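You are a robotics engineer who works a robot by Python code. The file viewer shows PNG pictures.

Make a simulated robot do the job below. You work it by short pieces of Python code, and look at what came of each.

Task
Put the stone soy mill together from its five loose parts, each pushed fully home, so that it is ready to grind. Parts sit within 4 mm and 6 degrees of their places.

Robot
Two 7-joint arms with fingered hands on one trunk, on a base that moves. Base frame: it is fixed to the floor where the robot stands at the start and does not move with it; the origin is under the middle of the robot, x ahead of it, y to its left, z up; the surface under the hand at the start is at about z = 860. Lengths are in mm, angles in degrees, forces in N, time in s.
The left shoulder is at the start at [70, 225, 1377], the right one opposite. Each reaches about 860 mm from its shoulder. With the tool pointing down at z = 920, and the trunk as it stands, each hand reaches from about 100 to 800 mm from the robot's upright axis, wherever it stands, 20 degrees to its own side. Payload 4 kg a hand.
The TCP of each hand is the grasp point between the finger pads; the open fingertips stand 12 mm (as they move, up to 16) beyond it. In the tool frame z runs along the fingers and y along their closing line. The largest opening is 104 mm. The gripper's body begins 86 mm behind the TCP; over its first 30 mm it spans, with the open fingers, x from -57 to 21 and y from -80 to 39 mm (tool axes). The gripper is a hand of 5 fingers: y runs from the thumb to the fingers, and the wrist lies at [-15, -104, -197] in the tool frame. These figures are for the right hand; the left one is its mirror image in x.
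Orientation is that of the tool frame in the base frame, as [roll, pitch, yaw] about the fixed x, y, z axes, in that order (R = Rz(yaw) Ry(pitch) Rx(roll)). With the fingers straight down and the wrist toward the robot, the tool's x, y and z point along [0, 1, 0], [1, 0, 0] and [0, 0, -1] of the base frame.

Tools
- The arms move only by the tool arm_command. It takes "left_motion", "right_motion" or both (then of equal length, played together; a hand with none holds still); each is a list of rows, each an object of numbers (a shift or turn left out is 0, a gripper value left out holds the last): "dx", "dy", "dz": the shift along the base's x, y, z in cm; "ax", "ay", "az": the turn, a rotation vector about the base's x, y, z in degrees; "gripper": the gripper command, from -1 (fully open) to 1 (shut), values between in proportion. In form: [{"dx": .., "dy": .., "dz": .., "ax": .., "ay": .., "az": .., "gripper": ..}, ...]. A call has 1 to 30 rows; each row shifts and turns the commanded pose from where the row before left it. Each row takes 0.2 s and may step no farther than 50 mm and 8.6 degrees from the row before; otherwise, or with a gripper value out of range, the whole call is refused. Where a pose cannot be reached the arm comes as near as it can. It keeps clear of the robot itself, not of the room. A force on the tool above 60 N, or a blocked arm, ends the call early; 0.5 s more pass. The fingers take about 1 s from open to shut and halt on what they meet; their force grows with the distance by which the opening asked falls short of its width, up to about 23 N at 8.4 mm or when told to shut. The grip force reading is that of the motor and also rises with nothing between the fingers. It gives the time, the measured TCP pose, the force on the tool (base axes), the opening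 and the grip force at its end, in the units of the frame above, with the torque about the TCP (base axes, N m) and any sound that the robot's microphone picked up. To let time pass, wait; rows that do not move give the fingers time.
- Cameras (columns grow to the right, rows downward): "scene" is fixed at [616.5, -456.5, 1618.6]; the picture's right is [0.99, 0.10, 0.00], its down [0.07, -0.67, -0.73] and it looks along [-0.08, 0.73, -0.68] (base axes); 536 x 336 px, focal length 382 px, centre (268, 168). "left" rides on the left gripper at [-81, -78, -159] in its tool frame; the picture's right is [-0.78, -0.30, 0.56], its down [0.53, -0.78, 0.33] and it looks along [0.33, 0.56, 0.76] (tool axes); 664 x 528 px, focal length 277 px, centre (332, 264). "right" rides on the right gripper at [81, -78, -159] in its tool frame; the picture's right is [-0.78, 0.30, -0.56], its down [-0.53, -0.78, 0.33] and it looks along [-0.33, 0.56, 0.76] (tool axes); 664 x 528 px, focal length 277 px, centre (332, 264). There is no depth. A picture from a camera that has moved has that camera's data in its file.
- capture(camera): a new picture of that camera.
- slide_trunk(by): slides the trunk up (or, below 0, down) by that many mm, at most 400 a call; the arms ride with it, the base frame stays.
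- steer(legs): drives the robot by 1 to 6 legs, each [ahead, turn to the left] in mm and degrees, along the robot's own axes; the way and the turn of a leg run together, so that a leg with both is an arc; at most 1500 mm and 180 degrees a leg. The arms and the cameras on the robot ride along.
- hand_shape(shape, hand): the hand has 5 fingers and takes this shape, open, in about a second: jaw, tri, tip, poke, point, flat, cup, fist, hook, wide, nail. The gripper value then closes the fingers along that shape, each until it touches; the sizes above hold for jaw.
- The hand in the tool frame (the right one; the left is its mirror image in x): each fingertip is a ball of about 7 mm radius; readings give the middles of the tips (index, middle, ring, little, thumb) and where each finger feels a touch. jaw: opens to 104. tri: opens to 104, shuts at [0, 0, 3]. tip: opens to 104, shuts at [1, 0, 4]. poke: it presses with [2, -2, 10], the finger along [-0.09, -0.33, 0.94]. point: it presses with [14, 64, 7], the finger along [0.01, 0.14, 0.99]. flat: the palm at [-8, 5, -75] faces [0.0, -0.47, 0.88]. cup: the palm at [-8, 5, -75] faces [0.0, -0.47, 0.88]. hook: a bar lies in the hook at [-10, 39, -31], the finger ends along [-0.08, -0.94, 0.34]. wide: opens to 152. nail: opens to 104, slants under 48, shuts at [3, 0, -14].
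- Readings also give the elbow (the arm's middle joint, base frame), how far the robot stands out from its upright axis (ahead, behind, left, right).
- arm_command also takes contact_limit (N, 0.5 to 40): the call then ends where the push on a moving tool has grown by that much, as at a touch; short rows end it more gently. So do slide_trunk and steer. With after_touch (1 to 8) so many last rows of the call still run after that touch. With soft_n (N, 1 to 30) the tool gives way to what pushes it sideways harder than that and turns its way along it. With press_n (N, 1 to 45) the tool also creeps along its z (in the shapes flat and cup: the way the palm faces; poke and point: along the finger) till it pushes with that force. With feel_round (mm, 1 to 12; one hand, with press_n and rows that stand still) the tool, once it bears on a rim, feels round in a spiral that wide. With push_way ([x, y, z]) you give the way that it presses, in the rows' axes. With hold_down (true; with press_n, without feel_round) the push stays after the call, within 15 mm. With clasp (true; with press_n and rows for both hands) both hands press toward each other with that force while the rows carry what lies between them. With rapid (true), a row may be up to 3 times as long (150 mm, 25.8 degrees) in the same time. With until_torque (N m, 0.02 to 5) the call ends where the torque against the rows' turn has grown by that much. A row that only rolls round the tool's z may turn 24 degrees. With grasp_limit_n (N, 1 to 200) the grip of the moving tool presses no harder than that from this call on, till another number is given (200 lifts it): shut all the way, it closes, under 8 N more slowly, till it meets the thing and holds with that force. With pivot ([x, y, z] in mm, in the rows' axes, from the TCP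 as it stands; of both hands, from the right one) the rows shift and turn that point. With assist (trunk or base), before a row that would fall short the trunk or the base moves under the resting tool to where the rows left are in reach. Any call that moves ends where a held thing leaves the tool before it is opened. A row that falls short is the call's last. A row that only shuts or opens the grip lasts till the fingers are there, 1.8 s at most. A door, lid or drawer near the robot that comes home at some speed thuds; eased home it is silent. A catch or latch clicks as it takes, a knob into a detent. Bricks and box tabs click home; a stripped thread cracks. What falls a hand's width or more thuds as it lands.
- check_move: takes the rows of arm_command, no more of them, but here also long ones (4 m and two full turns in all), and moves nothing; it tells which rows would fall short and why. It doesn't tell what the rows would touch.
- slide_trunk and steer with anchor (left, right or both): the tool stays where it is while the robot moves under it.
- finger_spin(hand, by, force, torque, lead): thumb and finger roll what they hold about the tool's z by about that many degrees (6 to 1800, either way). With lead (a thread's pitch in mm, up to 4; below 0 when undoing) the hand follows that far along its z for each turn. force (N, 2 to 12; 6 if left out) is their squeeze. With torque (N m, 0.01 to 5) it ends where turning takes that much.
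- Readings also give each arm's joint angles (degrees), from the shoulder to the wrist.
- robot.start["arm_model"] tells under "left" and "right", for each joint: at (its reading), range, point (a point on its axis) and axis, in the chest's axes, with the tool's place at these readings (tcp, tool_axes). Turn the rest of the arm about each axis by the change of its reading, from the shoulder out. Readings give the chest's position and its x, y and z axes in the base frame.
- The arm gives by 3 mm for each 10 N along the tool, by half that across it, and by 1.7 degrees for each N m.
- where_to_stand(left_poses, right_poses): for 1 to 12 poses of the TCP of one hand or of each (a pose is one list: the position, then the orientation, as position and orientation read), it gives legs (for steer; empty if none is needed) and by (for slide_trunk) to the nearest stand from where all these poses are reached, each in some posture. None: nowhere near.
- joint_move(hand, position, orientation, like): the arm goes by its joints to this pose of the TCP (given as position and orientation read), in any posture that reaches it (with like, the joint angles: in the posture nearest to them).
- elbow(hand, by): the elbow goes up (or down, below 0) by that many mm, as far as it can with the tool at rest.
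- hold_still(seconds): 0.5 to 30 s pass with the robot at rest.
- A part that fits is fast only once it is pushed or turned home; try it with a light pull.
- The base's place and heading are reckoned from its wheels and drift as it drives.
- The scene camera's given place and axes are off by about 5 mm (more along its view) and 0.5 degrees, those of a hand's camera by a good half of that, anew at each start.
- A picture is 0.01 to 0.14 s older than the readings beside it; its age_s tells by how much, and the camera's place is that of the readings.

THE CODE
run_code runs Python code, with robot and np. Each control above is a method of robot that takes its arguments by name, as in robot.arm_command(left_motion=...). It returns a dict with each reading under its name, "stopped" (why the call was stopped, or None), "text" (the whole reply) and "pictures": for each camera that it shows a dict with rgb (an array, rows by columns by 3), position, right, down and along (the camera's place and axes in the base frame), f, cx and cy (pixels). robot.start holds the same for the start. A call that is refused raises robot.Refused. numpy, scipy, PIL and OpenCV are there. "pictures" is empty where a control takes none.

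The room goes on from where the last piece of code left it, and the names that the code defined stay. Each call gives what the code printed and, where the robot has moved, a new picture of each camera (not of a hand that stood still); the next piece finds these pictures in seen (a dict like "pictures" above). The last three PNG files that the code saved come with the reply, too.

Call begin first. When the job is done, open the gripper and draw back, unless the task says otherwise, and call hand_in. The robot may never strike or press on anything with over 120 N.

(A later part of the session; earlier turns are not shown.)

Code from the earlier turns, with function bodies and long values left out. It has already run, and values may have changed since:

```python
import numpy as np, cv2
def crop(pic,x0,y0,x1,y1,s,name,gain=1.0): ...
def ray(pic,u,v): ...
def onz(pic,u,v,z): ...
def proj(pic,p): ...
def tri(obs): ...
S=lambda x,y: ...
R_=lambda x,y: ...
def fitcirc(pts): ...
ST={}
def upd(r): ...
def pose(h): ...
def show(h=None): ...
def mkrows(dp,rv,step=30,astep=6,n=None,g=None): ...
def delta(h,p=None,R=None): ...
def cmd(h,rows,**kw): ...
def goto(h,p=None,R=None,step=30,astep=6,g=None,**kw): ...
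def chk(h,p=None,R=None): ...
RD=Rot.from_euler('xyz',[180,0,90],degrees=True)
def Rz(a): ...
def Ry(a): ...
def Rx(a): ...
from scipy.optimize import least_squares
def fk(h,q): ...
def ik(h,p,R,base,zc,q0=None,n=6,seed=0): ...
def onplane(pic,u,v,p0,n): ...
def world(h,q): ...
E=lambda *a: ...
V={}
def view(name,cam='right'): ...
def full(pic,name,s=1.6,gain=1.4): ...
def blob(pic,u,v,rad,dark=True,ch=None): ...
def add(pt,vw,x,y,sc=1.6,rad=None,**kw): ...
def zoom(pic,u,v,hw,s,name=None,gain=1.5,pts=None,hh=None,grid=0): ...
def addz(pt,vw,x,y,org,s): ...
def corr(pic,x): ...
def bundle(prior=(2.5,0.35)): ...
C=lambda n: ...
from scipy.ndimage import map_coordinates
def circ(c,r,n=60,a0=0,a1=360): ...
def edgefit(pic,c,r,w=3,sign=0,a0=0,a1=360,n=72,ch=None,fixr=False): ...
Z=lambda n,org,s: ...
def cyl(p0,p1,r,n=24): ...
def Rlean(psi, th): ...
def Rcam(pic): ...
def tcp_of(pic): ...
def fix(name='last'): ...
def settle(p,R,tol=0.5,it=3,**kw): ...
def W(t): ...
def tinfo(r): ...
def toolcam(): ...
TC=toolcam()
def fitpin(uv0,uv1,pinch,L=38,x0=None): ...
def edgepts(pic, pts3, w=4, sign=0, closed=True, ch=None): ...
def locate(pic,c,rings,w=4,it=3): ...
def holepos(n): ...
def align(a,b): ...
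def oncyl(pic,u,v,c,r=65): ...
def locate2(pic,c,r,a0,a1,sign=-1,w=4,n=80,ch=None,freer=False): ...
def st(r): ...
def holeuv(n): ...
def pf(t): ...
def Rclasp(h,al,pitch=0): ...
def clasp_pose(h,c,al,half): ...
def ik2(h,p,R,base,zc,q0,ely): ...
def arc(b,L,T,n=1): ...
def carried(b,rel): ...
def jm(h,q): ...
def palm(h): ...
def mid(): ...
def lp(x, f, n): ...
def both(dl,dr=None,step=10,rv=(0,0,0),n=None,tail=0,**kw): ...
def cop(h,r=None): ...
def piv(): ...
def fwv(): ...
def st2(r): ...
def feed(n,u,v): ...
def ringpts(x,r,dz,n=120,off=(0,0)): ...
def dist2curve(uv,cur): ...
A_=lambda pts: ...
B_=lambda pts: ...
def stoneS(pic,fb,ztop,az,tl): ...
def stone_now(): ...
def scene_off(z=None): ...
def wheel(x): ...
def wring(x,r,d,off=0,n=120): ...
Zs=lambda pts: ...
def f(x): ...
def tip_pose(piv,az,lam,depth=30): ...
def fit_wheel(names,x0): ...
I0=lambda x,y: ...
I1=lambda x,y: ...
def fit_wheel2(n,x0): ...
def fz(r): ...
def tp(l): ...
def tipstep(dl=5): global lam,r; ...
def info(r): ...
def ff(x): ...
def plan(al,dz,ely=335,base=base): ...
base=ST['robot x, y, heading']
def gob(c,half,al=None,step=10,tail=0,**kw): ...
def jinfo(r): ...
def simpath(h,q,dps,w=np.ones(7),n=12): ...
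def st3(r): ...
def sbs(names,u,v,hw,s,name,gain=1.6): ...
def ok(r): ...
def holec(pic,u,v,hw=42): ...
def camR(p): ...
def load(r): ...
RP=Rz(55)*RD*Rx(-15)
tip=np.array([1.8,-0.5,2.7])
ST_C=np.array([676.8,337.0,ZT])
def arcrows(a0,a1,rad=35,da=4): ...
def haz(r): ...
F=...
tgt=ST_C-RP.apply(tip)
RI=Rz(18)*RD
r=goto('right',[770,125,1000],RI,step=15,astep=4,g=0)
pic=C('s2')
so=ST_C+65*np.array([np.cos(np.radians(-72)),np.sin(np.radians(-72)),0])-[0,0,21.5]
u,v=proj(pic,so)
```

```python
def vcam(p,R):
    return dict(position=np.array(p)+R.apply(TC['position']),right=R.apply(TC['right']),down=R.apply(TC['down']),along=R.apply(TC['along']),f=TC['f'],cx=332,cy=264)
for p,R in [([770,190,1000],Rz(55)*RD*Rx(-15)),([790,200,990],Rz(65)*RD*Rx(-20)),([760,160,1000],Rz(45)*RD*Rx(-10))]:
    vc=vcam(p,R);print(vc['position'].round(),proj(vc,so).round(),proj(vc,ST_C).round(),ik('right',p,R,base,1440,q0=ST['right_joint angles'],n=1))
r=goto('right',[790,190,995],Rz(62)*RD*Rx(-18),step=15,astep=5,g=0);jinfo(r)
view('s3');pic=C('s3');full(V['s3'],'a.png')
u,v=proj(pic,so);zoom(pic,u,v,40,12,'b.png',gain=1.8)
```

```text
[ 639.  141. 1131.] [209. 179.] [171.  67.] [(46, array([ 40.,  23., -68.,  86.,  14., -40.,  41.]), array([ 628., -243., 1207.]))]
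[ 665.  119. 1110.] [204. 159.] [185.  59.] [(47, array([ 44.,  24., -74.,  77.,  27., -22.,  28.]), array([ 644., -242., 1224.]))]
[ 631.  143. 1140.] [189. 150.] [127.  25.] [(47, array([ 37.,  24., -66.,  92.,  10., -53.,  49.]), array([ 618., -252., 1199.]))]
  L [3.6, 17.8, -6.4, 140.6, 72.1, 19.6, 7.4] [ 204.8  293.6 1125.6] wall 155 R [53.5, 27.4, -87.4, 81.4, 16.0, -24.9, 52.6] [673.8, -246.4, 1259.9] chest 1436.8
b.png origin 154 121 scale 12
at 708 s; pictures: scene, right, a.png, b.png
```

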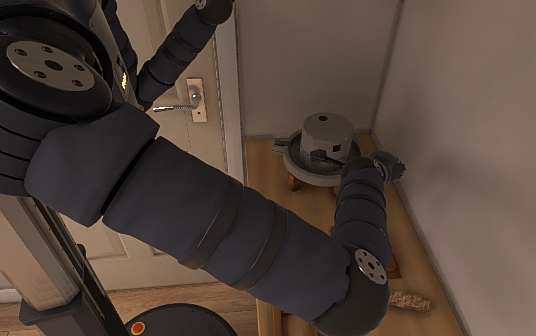

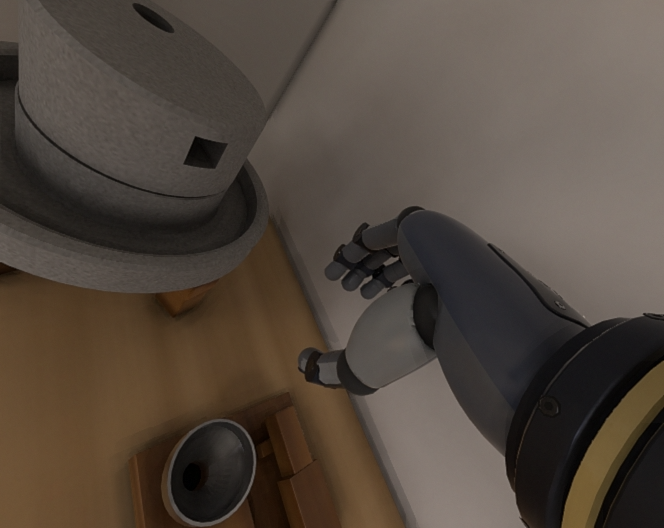

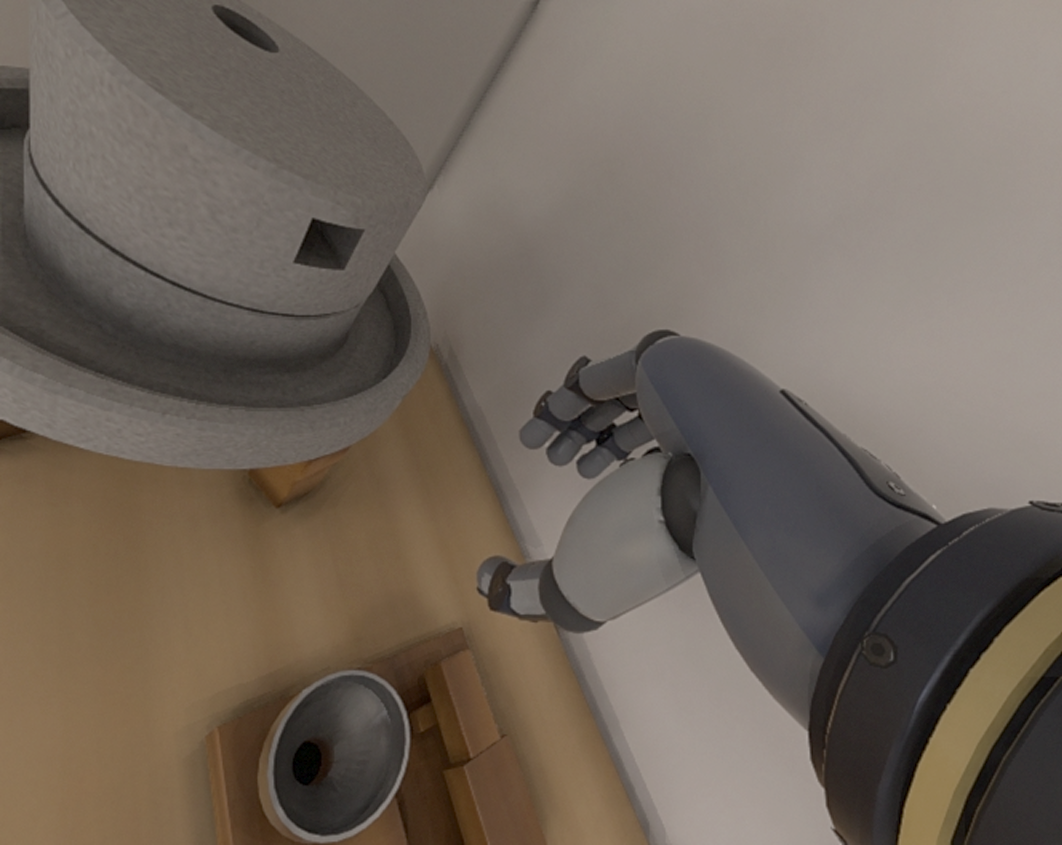

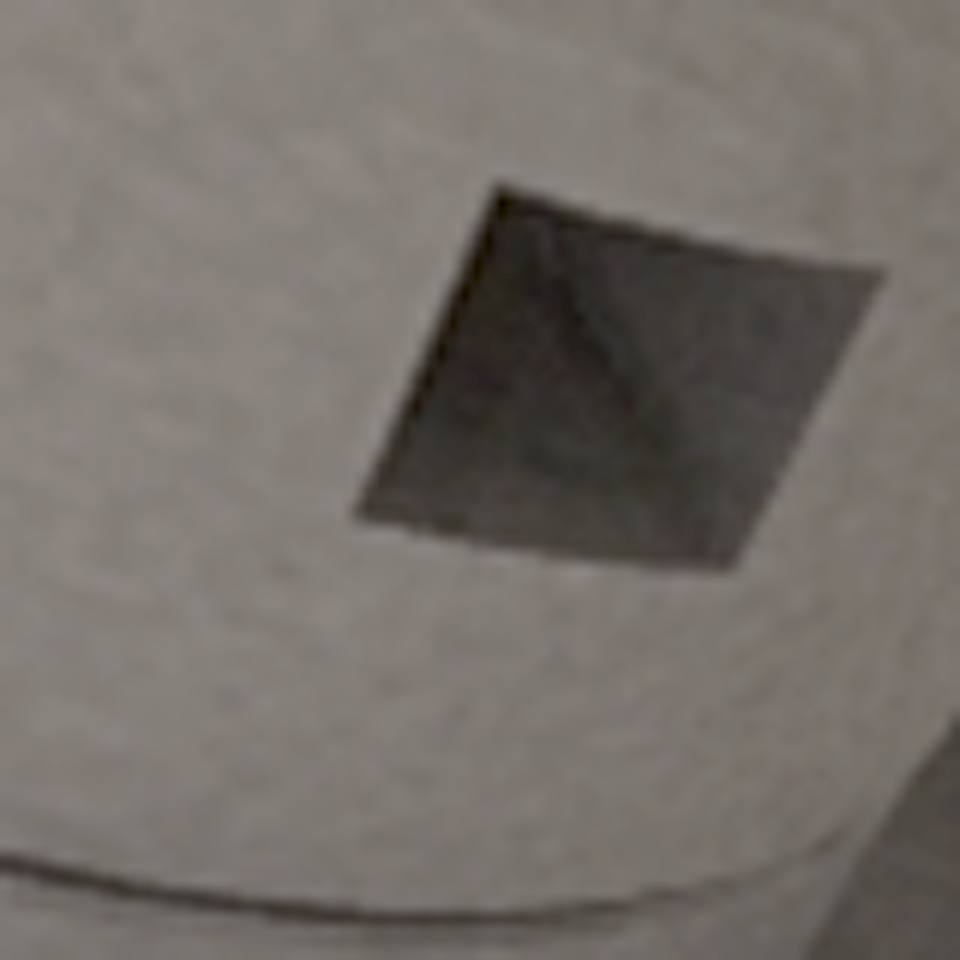

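```python
pic=C('s3')
cor=np.array([(497,178),(890,270),(735,574),(350,518)])/12+[154,121]   # TL,TR,BR,BL
def seampts(pic,c,a0,a1,n=40,w=4):
    g=cv2.GaussianBlur(pic['rgb'].astype(float).mean(2),(0,0),0.5);out=[]
    for a in np.radians(np.linspace(a0,a1,n)):
        zz=np.arange(-w,w,0.1);p=np.c_[c[0]+65*np.cos(a)+0*zz,c[1]+65*np.sin(a)+0*zz,c[2]+zz];uv=proj(pic,p)
        if uv.min()<2 or uv[:,0].max()>662 or uv[:,1].max()>526: continue
        val=map_coordinates(g,[uv[:,1]-.5,uv[:,0]-.5],order=1);val=val-np.linspace(val[0],val[-1],len(val))
        out.append(uv[np.argmin(val)])
    return np.array(out)
sp=seampts(pic,[676,336,976],-165,-50,w=6)
hc=np.array([245,29])/1.6
def sockmodel(x):
    c=x[:3];a=np.radians(x[3]);e=np.array([np.cos(a),np.sin(a),0]);t=np.array([-e[1],e[0],0]);hw=x[4];rr=np.sqrt(65**2-hw**2)
    return np.array([c+rr*e-hw*t+[0,0,x[5]],c+rr*e+hw*t+[0,0,x[5]],c+rr*e+hw*t+[0,0,x[6]],c+rr*e-hw*t+[0,0,x[6]]]),c-35*e+[0,0,60]
def ff(x):
    K,H=sockmodel(x)
    return np.r_[(proj(pic,K)-cor).ravel()*2,dist2curve(sp,proj(pic,circ(x[:3],65,240)))*0.5,(proj(pic,H)-hc)*0.7,(x[2]-976.2)*1]
s_=least_squares(ff,[676,336,976,-68,10.5,49,28],loss='soft_l1');print(s_.x.round(2),s_.fun.round(1))
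K,H=sockmodel(s_.x);print(K.round(1),K.mean(0))
zoom(pic,140,110,140,3.5,'a.png',pts=np.r_[proj(pic,K),proj(pic,circ(H,11.75,20)),proj(pic,circ(s_.x[:3],65)),proj(pic,circ(s_.x[:3]+[0,0,60],62))])
p2=C('s2');print(proj(p2,K).round(1),np.array([(297,312)])/9+[0,106])
SX=s_.x.copy()
```

```text
code144:14: RuntimeWarning: invalid value encountered in sqrt
  c=x[:3];a=np.radians(x[3]);e=np.array([np.cos(a),np.sin(a),0]);t=np.array([-e[1],e[0],0]);hw=x[4];rr=np.sqrt(65**2-hw**2)
[677.48 331.18 977.75 -69.89   9.46  57.1   37.62] [-0.2 -0.4  0.   0.4 -0.   0.5  0.5 -0.2  0.5  0.3 -0.2  0.1  1.1  1.5
 -1.6  0.7 -3.3 -3.2 -2.5 -1.4  2.   1.9  1.8 -4.5  0.5 -2.3  1.2 -4.9
 -4.1 -1.   1.1 -2.8 -3.9 -2.4  1.7 -1.6  1.5  0.9  1.3  0.5  1.1  1.
  0.9  0.7  0.6  0.5  0.3 -0.4 -0.2  5.1  1.6]
[[ 690.7  267.5 1034.9]
 [ 708.5  274.  1034.9]
 [ 708.5  274.  1015.4]
 [ 690.7  267.5 1015.4]] [ 699.59153022  270.79376827 1025.11219135]
a.png origin 0 0 scale 3.5
[[-22.2 141.7]
 [ 27.2 112.8]
 [ 40.9 147.7]
 [ -0.3 175.9]] [[ 33.         140.66666667]]
at 708 s; pictures: a.png
```

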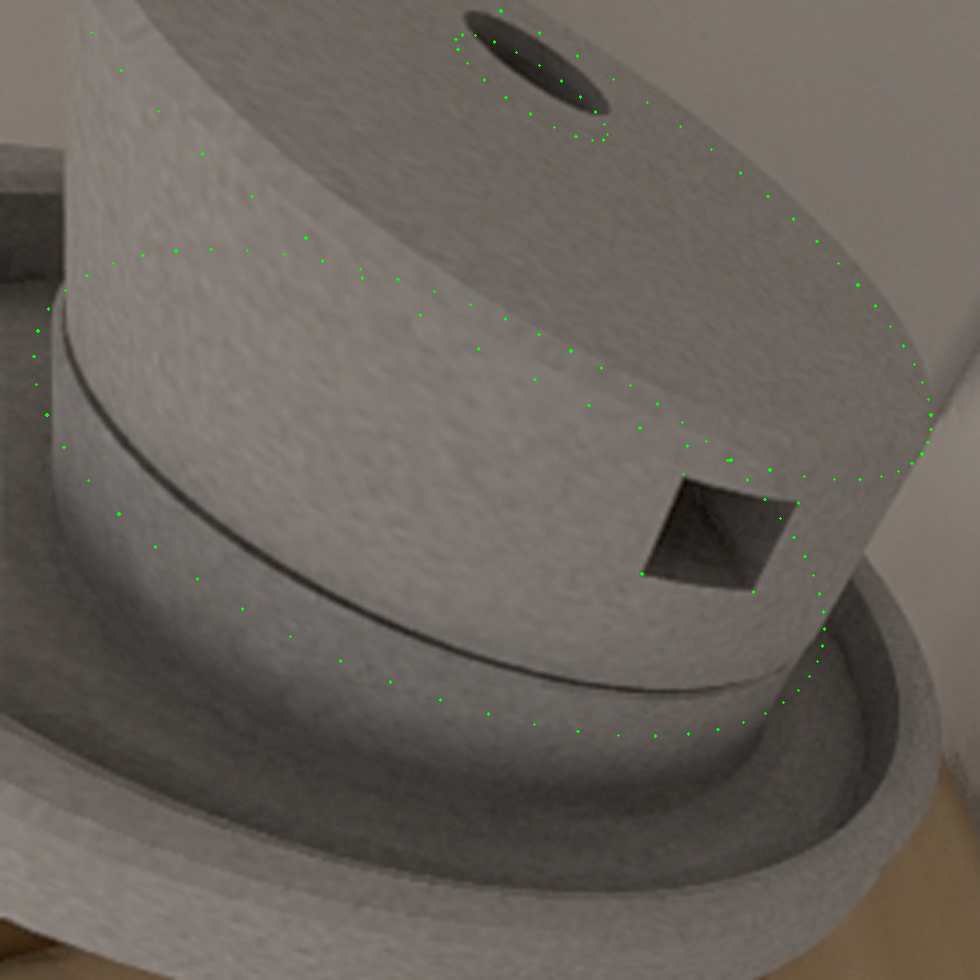

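```python
sp=np.array([(66,345),(100,420),(150,470),(250,549),(350,608),(450,648),(550,677),(660,691),(720,688),(760,680)])/3.5
tp=np.array([(150,20),(400,248),(600,372),(700,115),(850,265)])/3.5
hc=np.array([537,63])/3.5
def ff(x):
    K,H=sockmodel(x)
    return np.r_[(proj(pic,K)-cor).ravel()*2,dist2curve(sp,proj(pic,circ(x[:3],65,240))),dist2curve(tp,proj(pic,circ(x[:3]+[0,0,60],62,240)))*0.7,(proj(pic,H)-hc)]
s_=least_squares(ff,[676,336,976,-68,10.5,49,28],loss='soft_l1');print(s_.x.round(2),s_.fun.round(1))
K,H=sockmodel(s_.x);print(K.round(1),K.mean(0))
zoom(pic,140,140,140,3.5,'a.png',pts=np.r_[proj(pic,K),proj(pic,circ(H,11.75,20)),proj(pic,circ(s_.x[:3],65)),proj(pic,circ(s_.x[:3]+[0,0,60],62))])
p2=C('s2');print(proj(p2,K).round(1),np.array([(297,312)])/9+[0,106])
print(tcp_of(V['s3'])[0],tcp_of(V['s3'])[1].as_euler('xyz',degrees=True),V['s3']['tcp'][0],V['s3']['tcp'][1].as_euler('xyz',degrees=True))
print(onz(pic,335/1.6,755/1.6,918))
SX=s_.x.copy()
```

```text
[678.28 343.17 978.11 -67.43  10.52  49.18  28.  ] [-0.5  0.3 -0.  -0.7 -0.  -0.5  0.2  0.6  0.8  1.4 -0.1 -0.4 -0.  -0.6
 -0.6 -0.6 -0.3  0.4 -1.   0.3  1.7  0.4 -1.5 -0.3 -0.3]
[[ 693.2  279.9 1027.3]
 [ 712.6  288.  1027.3]
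 [ 712.6  288.  1006.1]
 [ 693.2  279.9 1006.1]] [ 702.89171406  283.93980124 1016.69618241]
a.png origin 0 0 scale 3.5
[[-33.  125.7]
 [ 16.9  95.6]
 [ 32.2 133.5]
 [ -9.  162.9]] [[ 33.         140.66666667]]
[788.21776176 190.59481501 997.27462429] [ 1.62041957e+02 -1.17294920e-03  1.51891660e+02] [787.9 189.8 996. ] [162.1   0.  152. ]
[734.49347235 124.03219612 918.        ]
at 708 s; pictures: a.png
```

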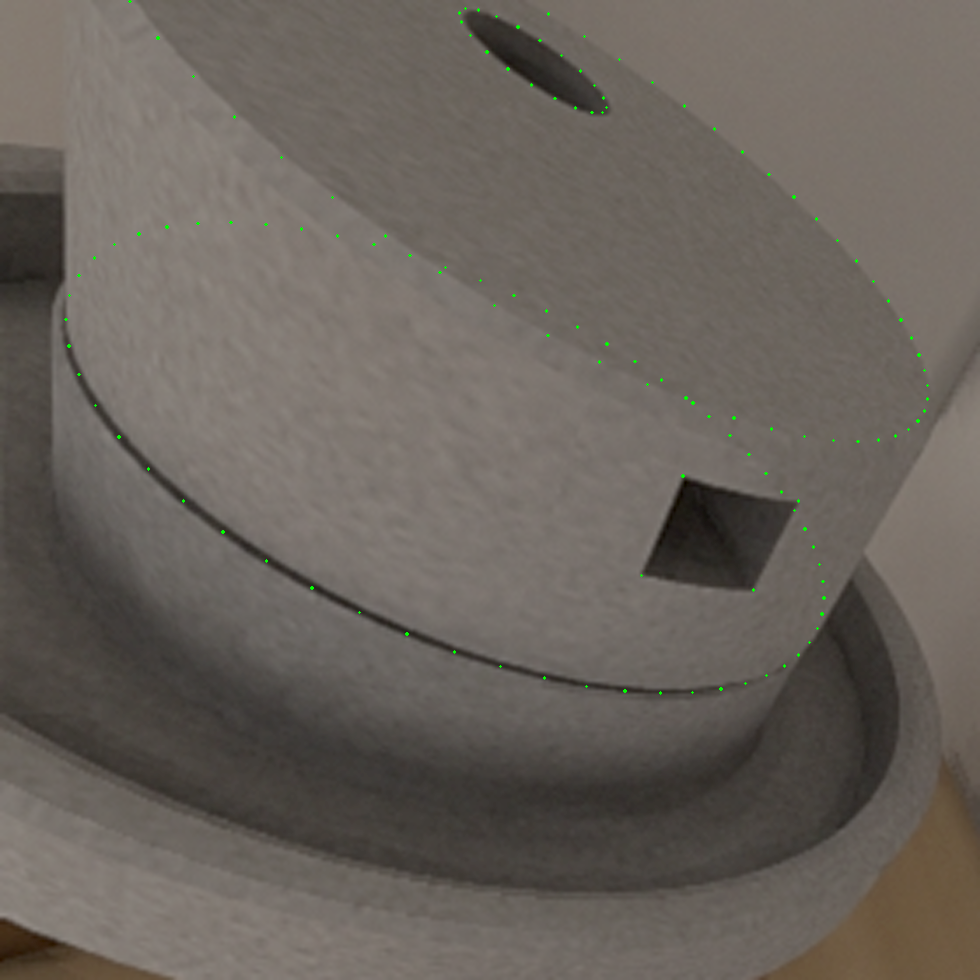

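```python
pic=C('s3')
x,res,pts=edgefit(pic,[677,339,955],97,w=5,sign=1,a0=-170,a1=-20);print('basin',x,res)
def sil(pic,u,v,c):
    o,d=ray(pic,u,v);n=np.array([-d[1],d[0]]);n/=np.linalg.norm(n);return (np.array(c[:2])-o[:2])@n,n
for nm,uv in dict(bedL1=(52,330),bedL2=(53,450),stL1=(66,250),stL2=(68,100),stR1=(900,490),stR2=(840,590),bedR=(775,695),bedR2=(765,715)).items():
    dd,n=sil(pic,uv[0]/3.5,uv[1]/3.5,SX);print(nm,round(dd,1),n.round(2))
zoom(pic,30,100,30,14,'a.png',gain=1.8);zoom(pic,230,185,30,14,'b.png',gain=1.8)
```

```text
basin [677.5  345.05  98.32] 0.16
bedL1 -66.5 [-0.97 -0.23]
bedL2 -66.8 [-0.97 -0.23]
stL1 -64.9 [-0.98 -0.22]
stL2 -64.4 [-0.98 -0.22]
stR1 65.4 [-0.93  0.36]
stR2 65.0 [-0.93  0.36]
bedR 64.1 [-0.93  0.36]
bedR2 64.4 [-0.93  0.36]
a.png origin 0 70 scale 14
b.png origin 200 155 scale 14
at 708 s; pictures: a.png, b.png
```

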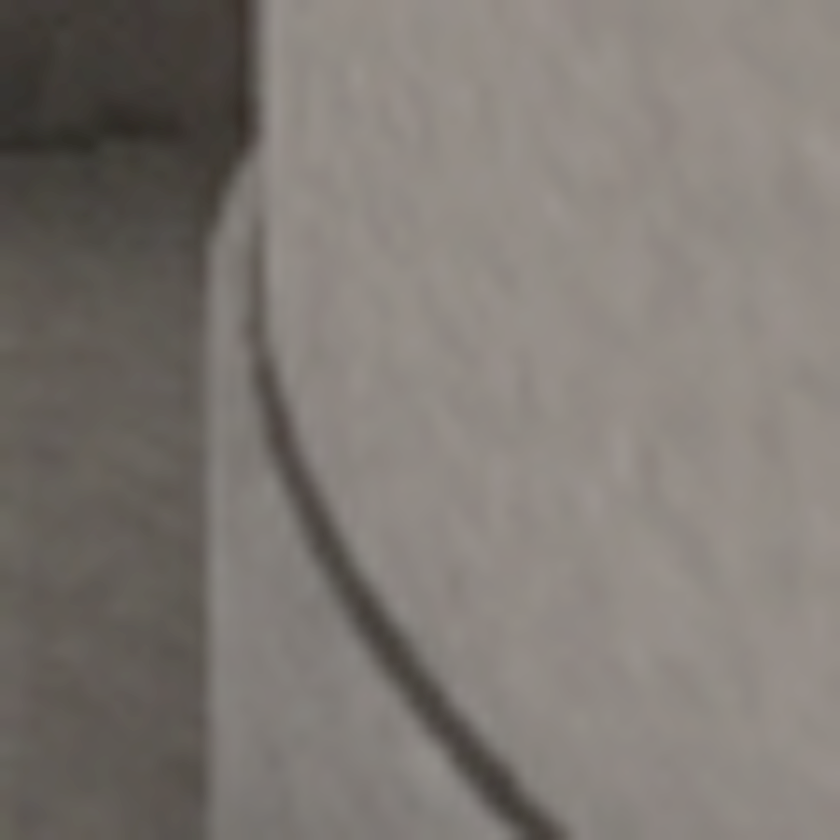

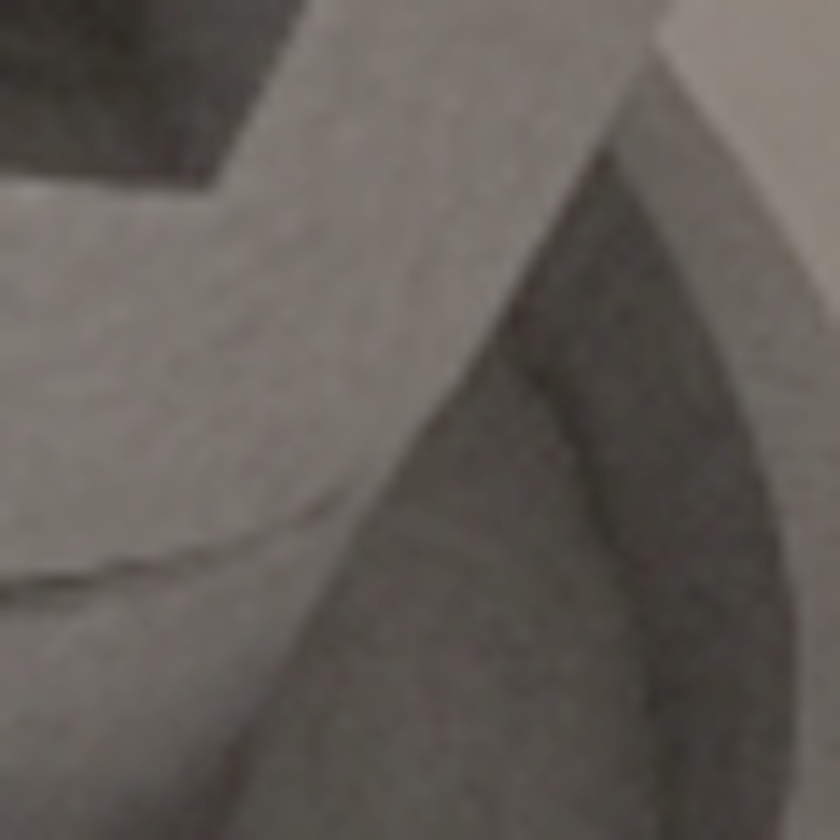

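```python
RA=Rz(12.3)*RD
r=goto('right',[830,60,990],RA,step=15,astep=5,g=0);jinfo(r)
view('w1');pic=C('w1');u,v=proj(pic,[818,95,890]);zoom(pic,u,v,70,7,'a.png',gain=1.7)
r=goto('right',[865,30,945],RA,step=15,astep=5,g=0);jinfo(r)
view('w2');pic=C('w2');u,v=proj(pic,[818,95,890]);zoom(pic,u,v,100,5,'b.png',gain=1.7)
```

```text
L [3.7, 17.6, -6.3, 140.6, 72.3, 19.4, 7.3] [ 206.3  292.  1121.9] wall 157 R [48.0, 31.3, -74.3, 88.5, 18.9, -69.4, 76.1] [657.5, -277.1, 1246.5] chest 1436.3
a.png origin 165 248 scale 7
  L [3.6, 17.9, -6.5, 140.5, 71.9, 19.8, 7.7] [ 202.4  293.2 1124.2] wall 155 R [46.2, 32.0, -75.0, 78.7, 18.1, -58.4, 75.0] [652.6, -281.3, 1240.3] chest 1436.7
b.png origin 89 218 scale 5
at 712 s; pictures: scene, right, a.png, b.png
```

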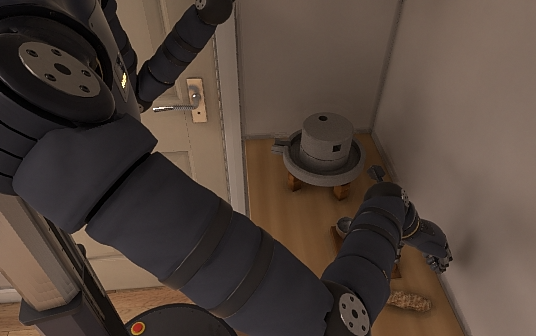

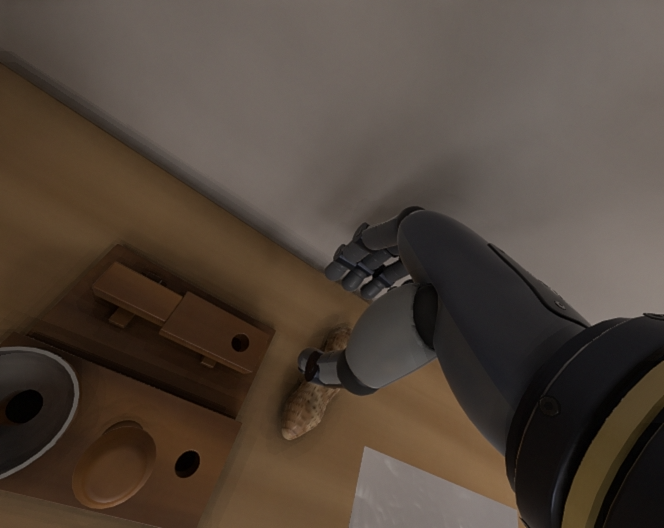

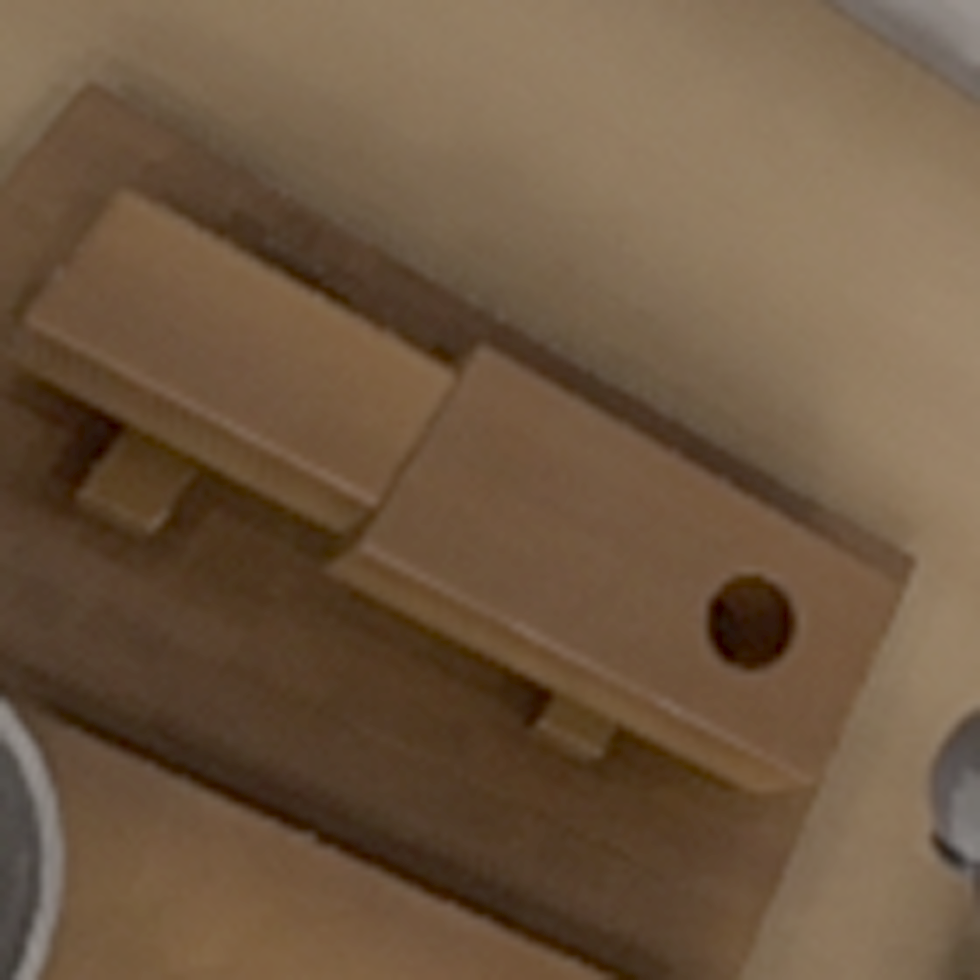

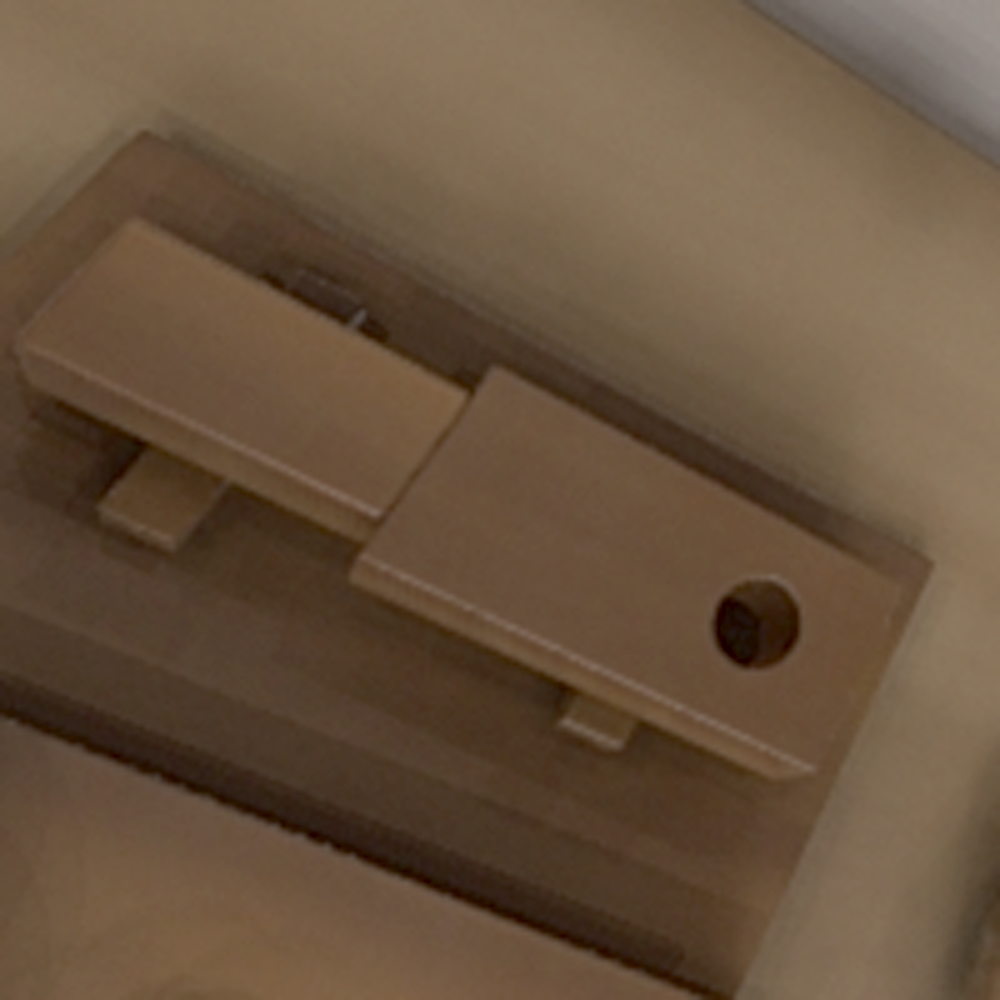

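```python
A1=dict(tipF=(128,188),tipN=(24,320),shF=(480,343),shN=(362,545),hole=(751,622),endN=(815,780),shNb=(328,572),endNb=(765,795),rootN=(380,503),rootF=(457,375),restN=(77,492),rest2N=(537,735))
A2=dict(tipF=(132,218),tipN=(17,345),shF=(493,366),shN=(357,560),hole=(757,623),endN=(818,772),shNb=(350,580),endNb=(780,780),rootN=(383,517),rootF=(470,393),restN=(98,513),rest2N=(558,722))
p1,p2=C('w1'),C('w2');AP={}
for k in A1:
    u1=np.array(A1[k])/7+[165,248];u2=np.array(A2[k])/5+[89,218]
    p,res=tri([(p1,*u1),(p2,*u2)]);AP[k]=onz(p2,*u2,890);print(k,p,res,onz(p1,*u1,890).round(1),AP[k].round(1))
d_=AP['shN']-AP['endN'];print(np.degrees(np.arctan2(d_[1],d_[0])),np.linalg.norm(d_))
d_=AP['tipN']-AP['rootN'];print(np.degrees(np.arctan2(d_[1],d_[0])),np.linalg.norm(d_))
print(np.linalg.norm(AP['shF']-AP['shN']),np.linalg.norm(AP['tipF']-AP['tipN']),np.linalg.norm(AP['rootF']-AP['rootN']))
print('handle',onz(p2,113,466,954.8),'funnel')
```

```text
tipF [817.3 153.7 890.1] [[-0.1, 0.2], [0.1, -0.3]] [817.5 153.8 890. ] [817.1 153.6 890. ]
tipN [798.7 150.3 886.4] [[-0.1, 0.4], [0.2, -0.5]] [798.2 150.1 890. ] [798.  149.1 890. ]
shF [831.6 109.7 889.7] [[-0.1, 0.2], [0.1, -0.3]] [831.6 109.8 890. ] [831.3 109.5 890. ]
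shN [801.6 103.3 893.3] [[-0.0, 0.5], [0.1, -0.7]] [802.8 103.4 890. ] [801.7 103.2 890. ]
hole [827.4  57.  888.3] [[0.0, 0.3], [-0.0, -0.4]] [827.   57.6 890. ] [826.7  57.1 890. ]
endN [816.7  36.3 888. ] [[0.1, 0.5], [-0.2, -0.7]] [816.4  37.4 890. ] [816.   36.4 890. ]
shNb [802.  103.  871.6] [[-0.0, 0.1], [0.0, -0.1]] [797.9 104.2 890. ] [799.5 102.  890. ]
endNb [816.   35.9 870.7] [[0.1, 0.3], [-0.1, -0.3]] [810.7  42.  890. ] [812.   40.3 890. ]
rootN [807.8 105.1 889.8] [[-0.0, 0.3], [0.1, -0.4]] [808.  105.2 890. ] [807.5 104.9 890. ]
rootF [826.8 109.1 888.9] [[-0.0, 0.0], [0.0, -0.0]] [826.4 109.1 890. ] [826.5 109.  890. ]
restN [791.5 132.4 866.6] [[-0.1, 0.5], [0.1, -0.7]] [787.4 131.7 890. ] [789.1 128.1 890. ]
rest2N [803.7  67.5 869.2] [[-0.0, -0.4], [0.0, 0.5]] [798.6  71.2 890. ] [800.9  69.8 890. ]
102.02859540197225 68.30528336488052
102.18167463737655 45.26502277492672
30.205140973820406 19.652735458021446 19.388984163609052
handle [747.60056242  76.01174048 954.8       ] funnel
at 712 s; pictures: none, as the robot has not moved
```

```python
UA=np.array([np.cos(np.radians(102.1)),np.sin(np.radians(102.1)),0])
SH=(AP['shF']+AP['shN'])/2;PA=SH-26*UA;PA[2]=884.5;print(PA)
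RA=Rz(12.1)*RD
r=goto('right',[PA[0],PA[1],945],RA,step=15,g=0.12)
r=goto('right',[PA[0],PA[1],925],RA,step=8,contact_limit=2.5);st(r);print(r['right_fingertips'])
if not r['stopped']:
    settle([PA[0],PA[1],908],RA,it=2,contact_limit=2.5)
view('a');pic=C('a')
def armpts(sh,u,w=np.array([0,0,1.])):
    t=np.cross(w,u);P=[]
    for (a,b,hw) in [(-68.3,0,15),(0,45,10)]:
        for s__ in np.linspace(a,b,8):
            for sg in [-1,1]: P.append(sh+s__*u+sg*hw*t)
            P.append(sh+s__*u+hw*t-20*w)
    return np.array(P)
zoom(pic,300,300,130,4,'a.png',gain=1.7,pts=proj(pic,armpts(SH,UA)))
```

```text
[821.95958291  80.94801501 884.5       ]
715.3 [820.9, 80.2, 923.7] [179.8, 0.0, 102.4] None [-0.02, 0.01, 0.0] 45.7 0.1 None None
[[6.9, 30.2, 4.4], [-11.1, 30.8, 3.5], [-27.6, 30.2, 1.3], [-42.2, 32.9, -11.3], [0.1, -30.9, 3.1]]
 err [  1.3   1.  -16.2] [-0.09  0.26 -0.21]
 err [-0.1  0.4  1.1] [ 0.07 -0.35 -0.11]
 final [-0.6 -1.1 -0.4]
a.png origin 170 170 scale 4
at 717 s; pictures: scene, right, a.png
```

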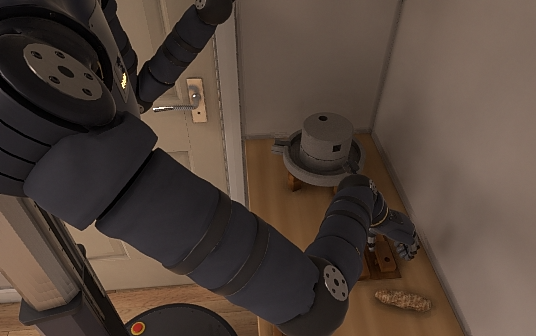

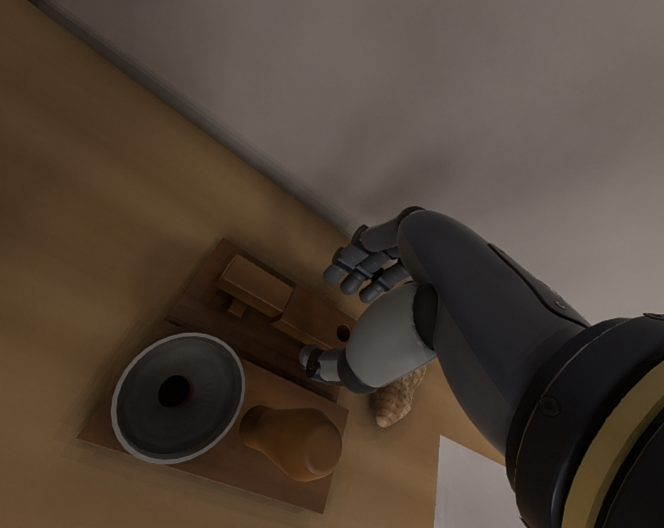

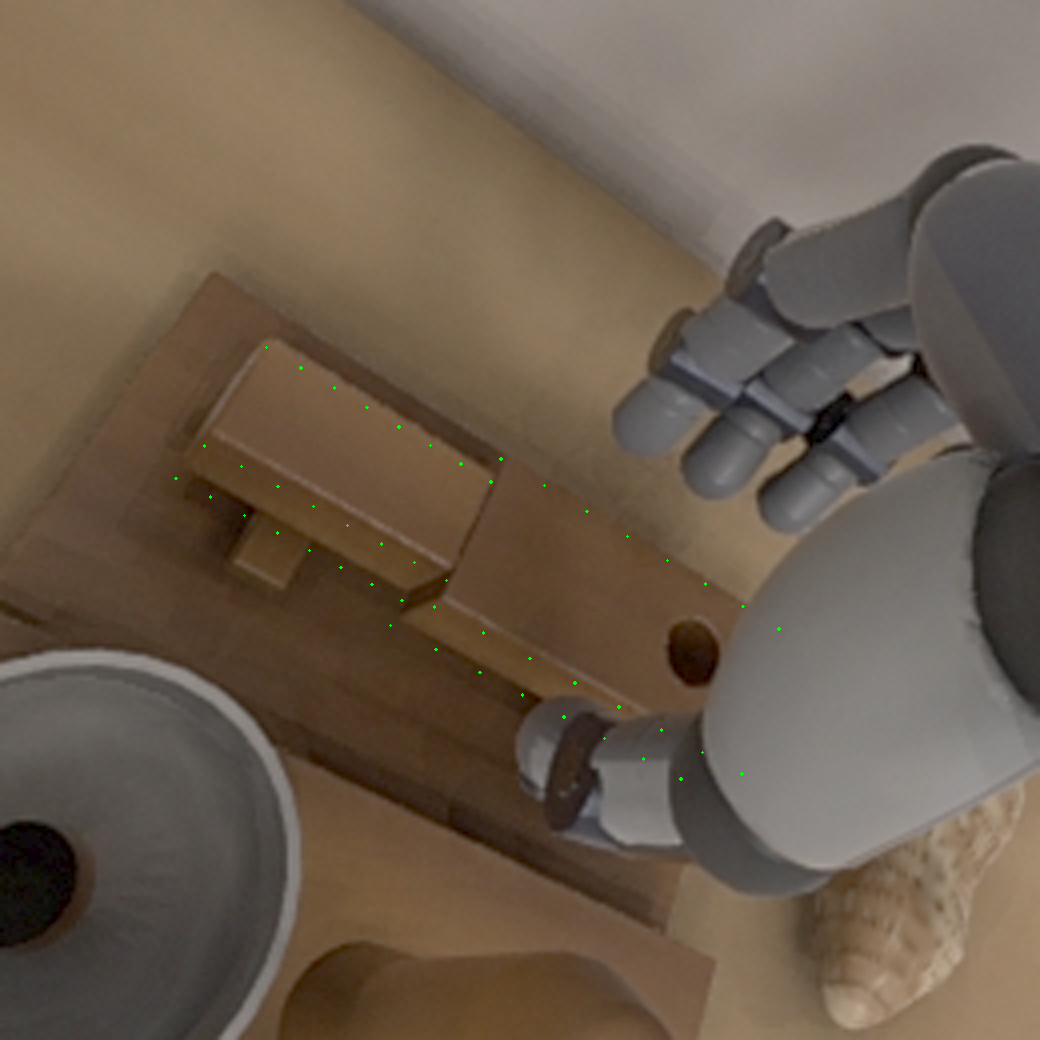

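```python
PA2=PA+[0.8,0.2,0]
fix();dp,rv=delta('right',PA2,RA)
r=cmd('right',mkrows(dp,rv,step=4),contact_limit=2.5);st(r)
print(fix()[0])
if not r['stopped']:
    r=cmd('right',[{'gripper':0.3},{'gripper':0.38},{}],grasp_limit_n=200);st(r)
    r=cmd('right',[{'gripper':0.45},{},{}]);st(r)
    r=cmd('right',[{'gripper':0.7},{},{},{}]);st(r);print(r['right_fingertips'])
view('g0');pic=C('g0')
zoom(pic,300,300,130,4,'a.png',gain=1.7,pts=proj(pic,armpts(SH,UA)))
```

```text
718.9 [823.1, 81.1, 884.4] [179.9, -0.1, 102.3] None [0.0, 0.0, -0.01] 45.7 0.1 None None
[822.00967477  80.10363335 883.4491487 ]
720.6 [823.1, 81.1, 884.8] [179.8, -0.1, 102.3] [-0.06, -0.02, -0.14] [-0.01, -0.04, 0.04] 30.2 1.9 [[6.0, 15.9, 4.1], None, [-26.6, 15.0, -0.2], None, [-0.3, -14.2, 1.8]] None
721.7 [822.5, 81.1, 883.5] [179.8, -0.1, 102.3] [0.19, 0.16, 0.66] [0.0, 0.05, 0.0] 27.3 2.5 [[6.2, 16.4, 4.4], [-10.7, 15.9, 3.9], None, None, [-0.5, -14.1, 2.9]] None
722.8 [822.4, 80.9, 883.1] [179.9, -0.1, 102.3] [0.06, 0.13, 0.33] [0.01, 0.01, -0.01] 25.4 23.0 [[6.0, 16.7, 4.2], [-11.2, 15.7, 3.3], [-27.1, 15.0, 0.3], None, [1.0, -13.5, 1.5]] None
[[6.2, 21.0, 4.2], [-11.5, 21.0, 3.5], [-26.5, 19.8, 0.5], [-43.4, 18.6, -13.2], [0.6, -17.9, 1.5]]
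a.png origin 170 170 scale 4
at 723 s; pictures: scene, right, a.png
```

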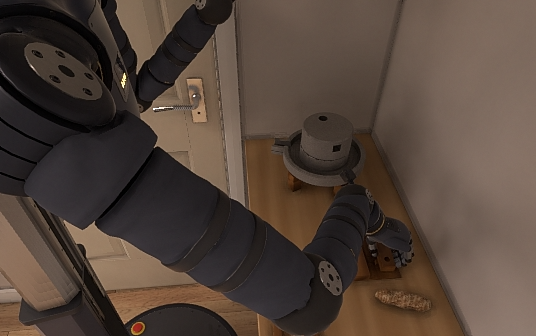

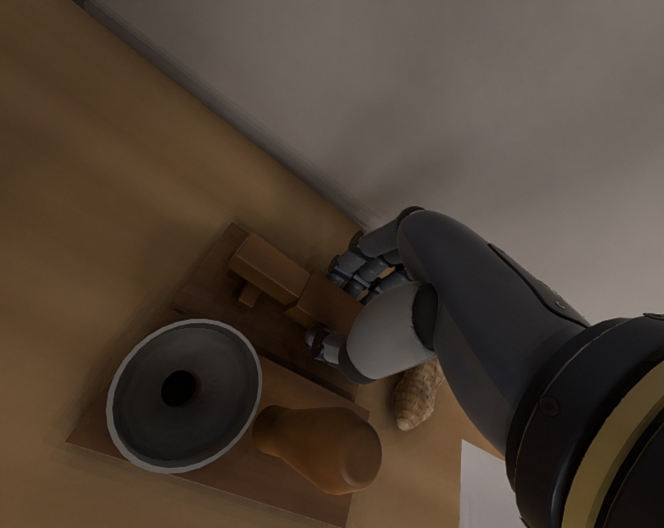

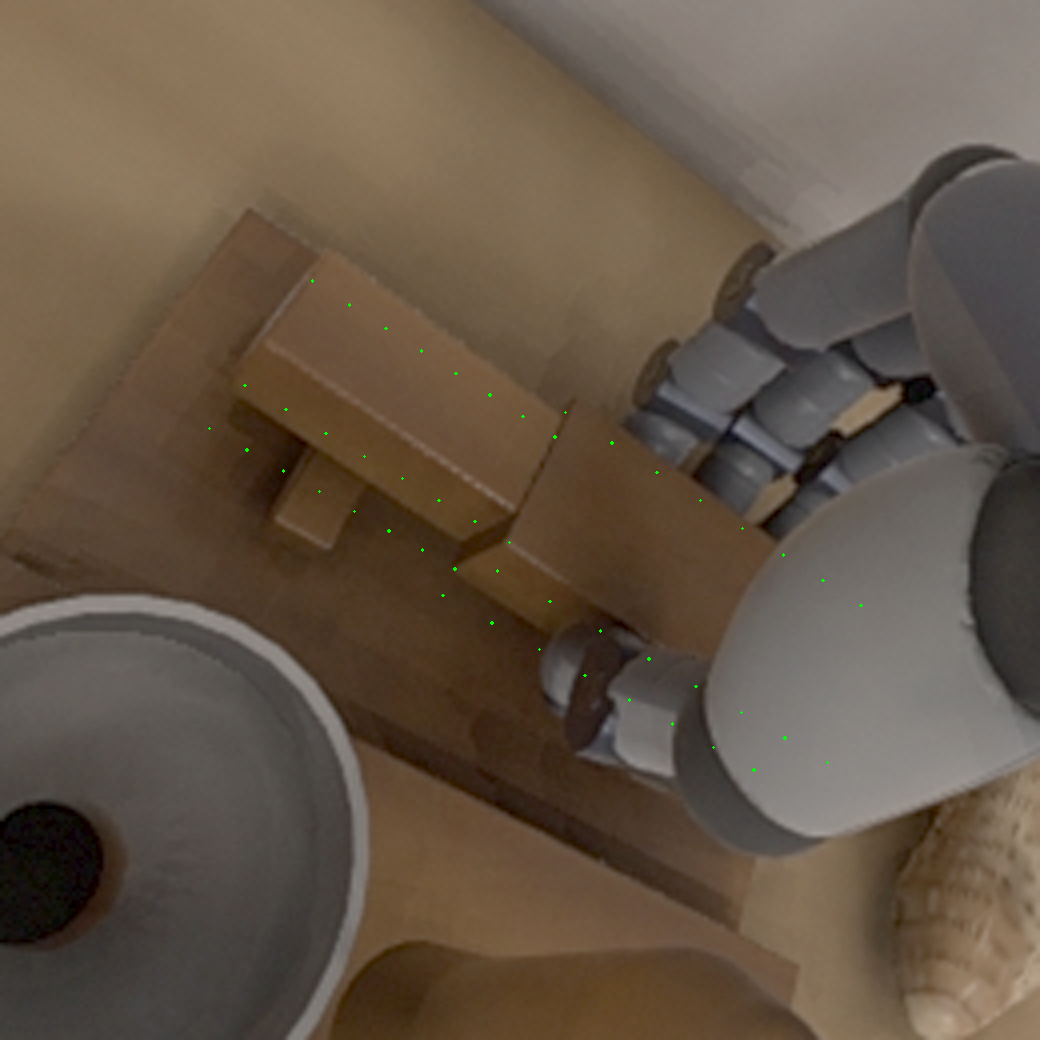

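```python
r=cmd('right',mkrows([0,0,12],[0,0,0],n=4)+[{}]*2);st(r)
r=cmd('right',mkrows([0,0,90],[0,0,0],n=8)+[{}]*2);st(r);print(r['right_fingertips'])
view('g1');pic=C('g1')
zoom(pic,290,290,75,7,'a.png',gain=1.9)
```

```text
724.1 [822.8, 81.1, 896.1] [179.7, 0.0, 102.2] [-0.05, 0.18, -0.16] [-0.01, 0.0, -0.02] 24.9 23.5 [[6.7, 17.0, 4.4], [-9.9, 15.6, 3.0], [-27.4, 14.4, -0.1], None, [0.0, -12.0, 2.3]] None
726.2 [821.0, 81.8, 984.8] [179.8, 0.0, 102.2] [-0.47, 0.09, 0.12] [0.0, -0.02, 0.0] 24.9 23.4 [[6.2, 17.0, 3.9], [-10.2, 15.8, 3.2], [-26.9, 14.9, 0.5], None, [0.0, -13.1, 2.7]] None
[[6.2, 21.0, 4.2], [-11.5, 21.0, 3.5], [-26.5, 19.8, 0.5], [-43.4, 18.6, -13.2], [0.6, -17.9, 1.5]]
a.png origin 215 215 scale 7
at 726 s; pictures: scene, right, a.png
```

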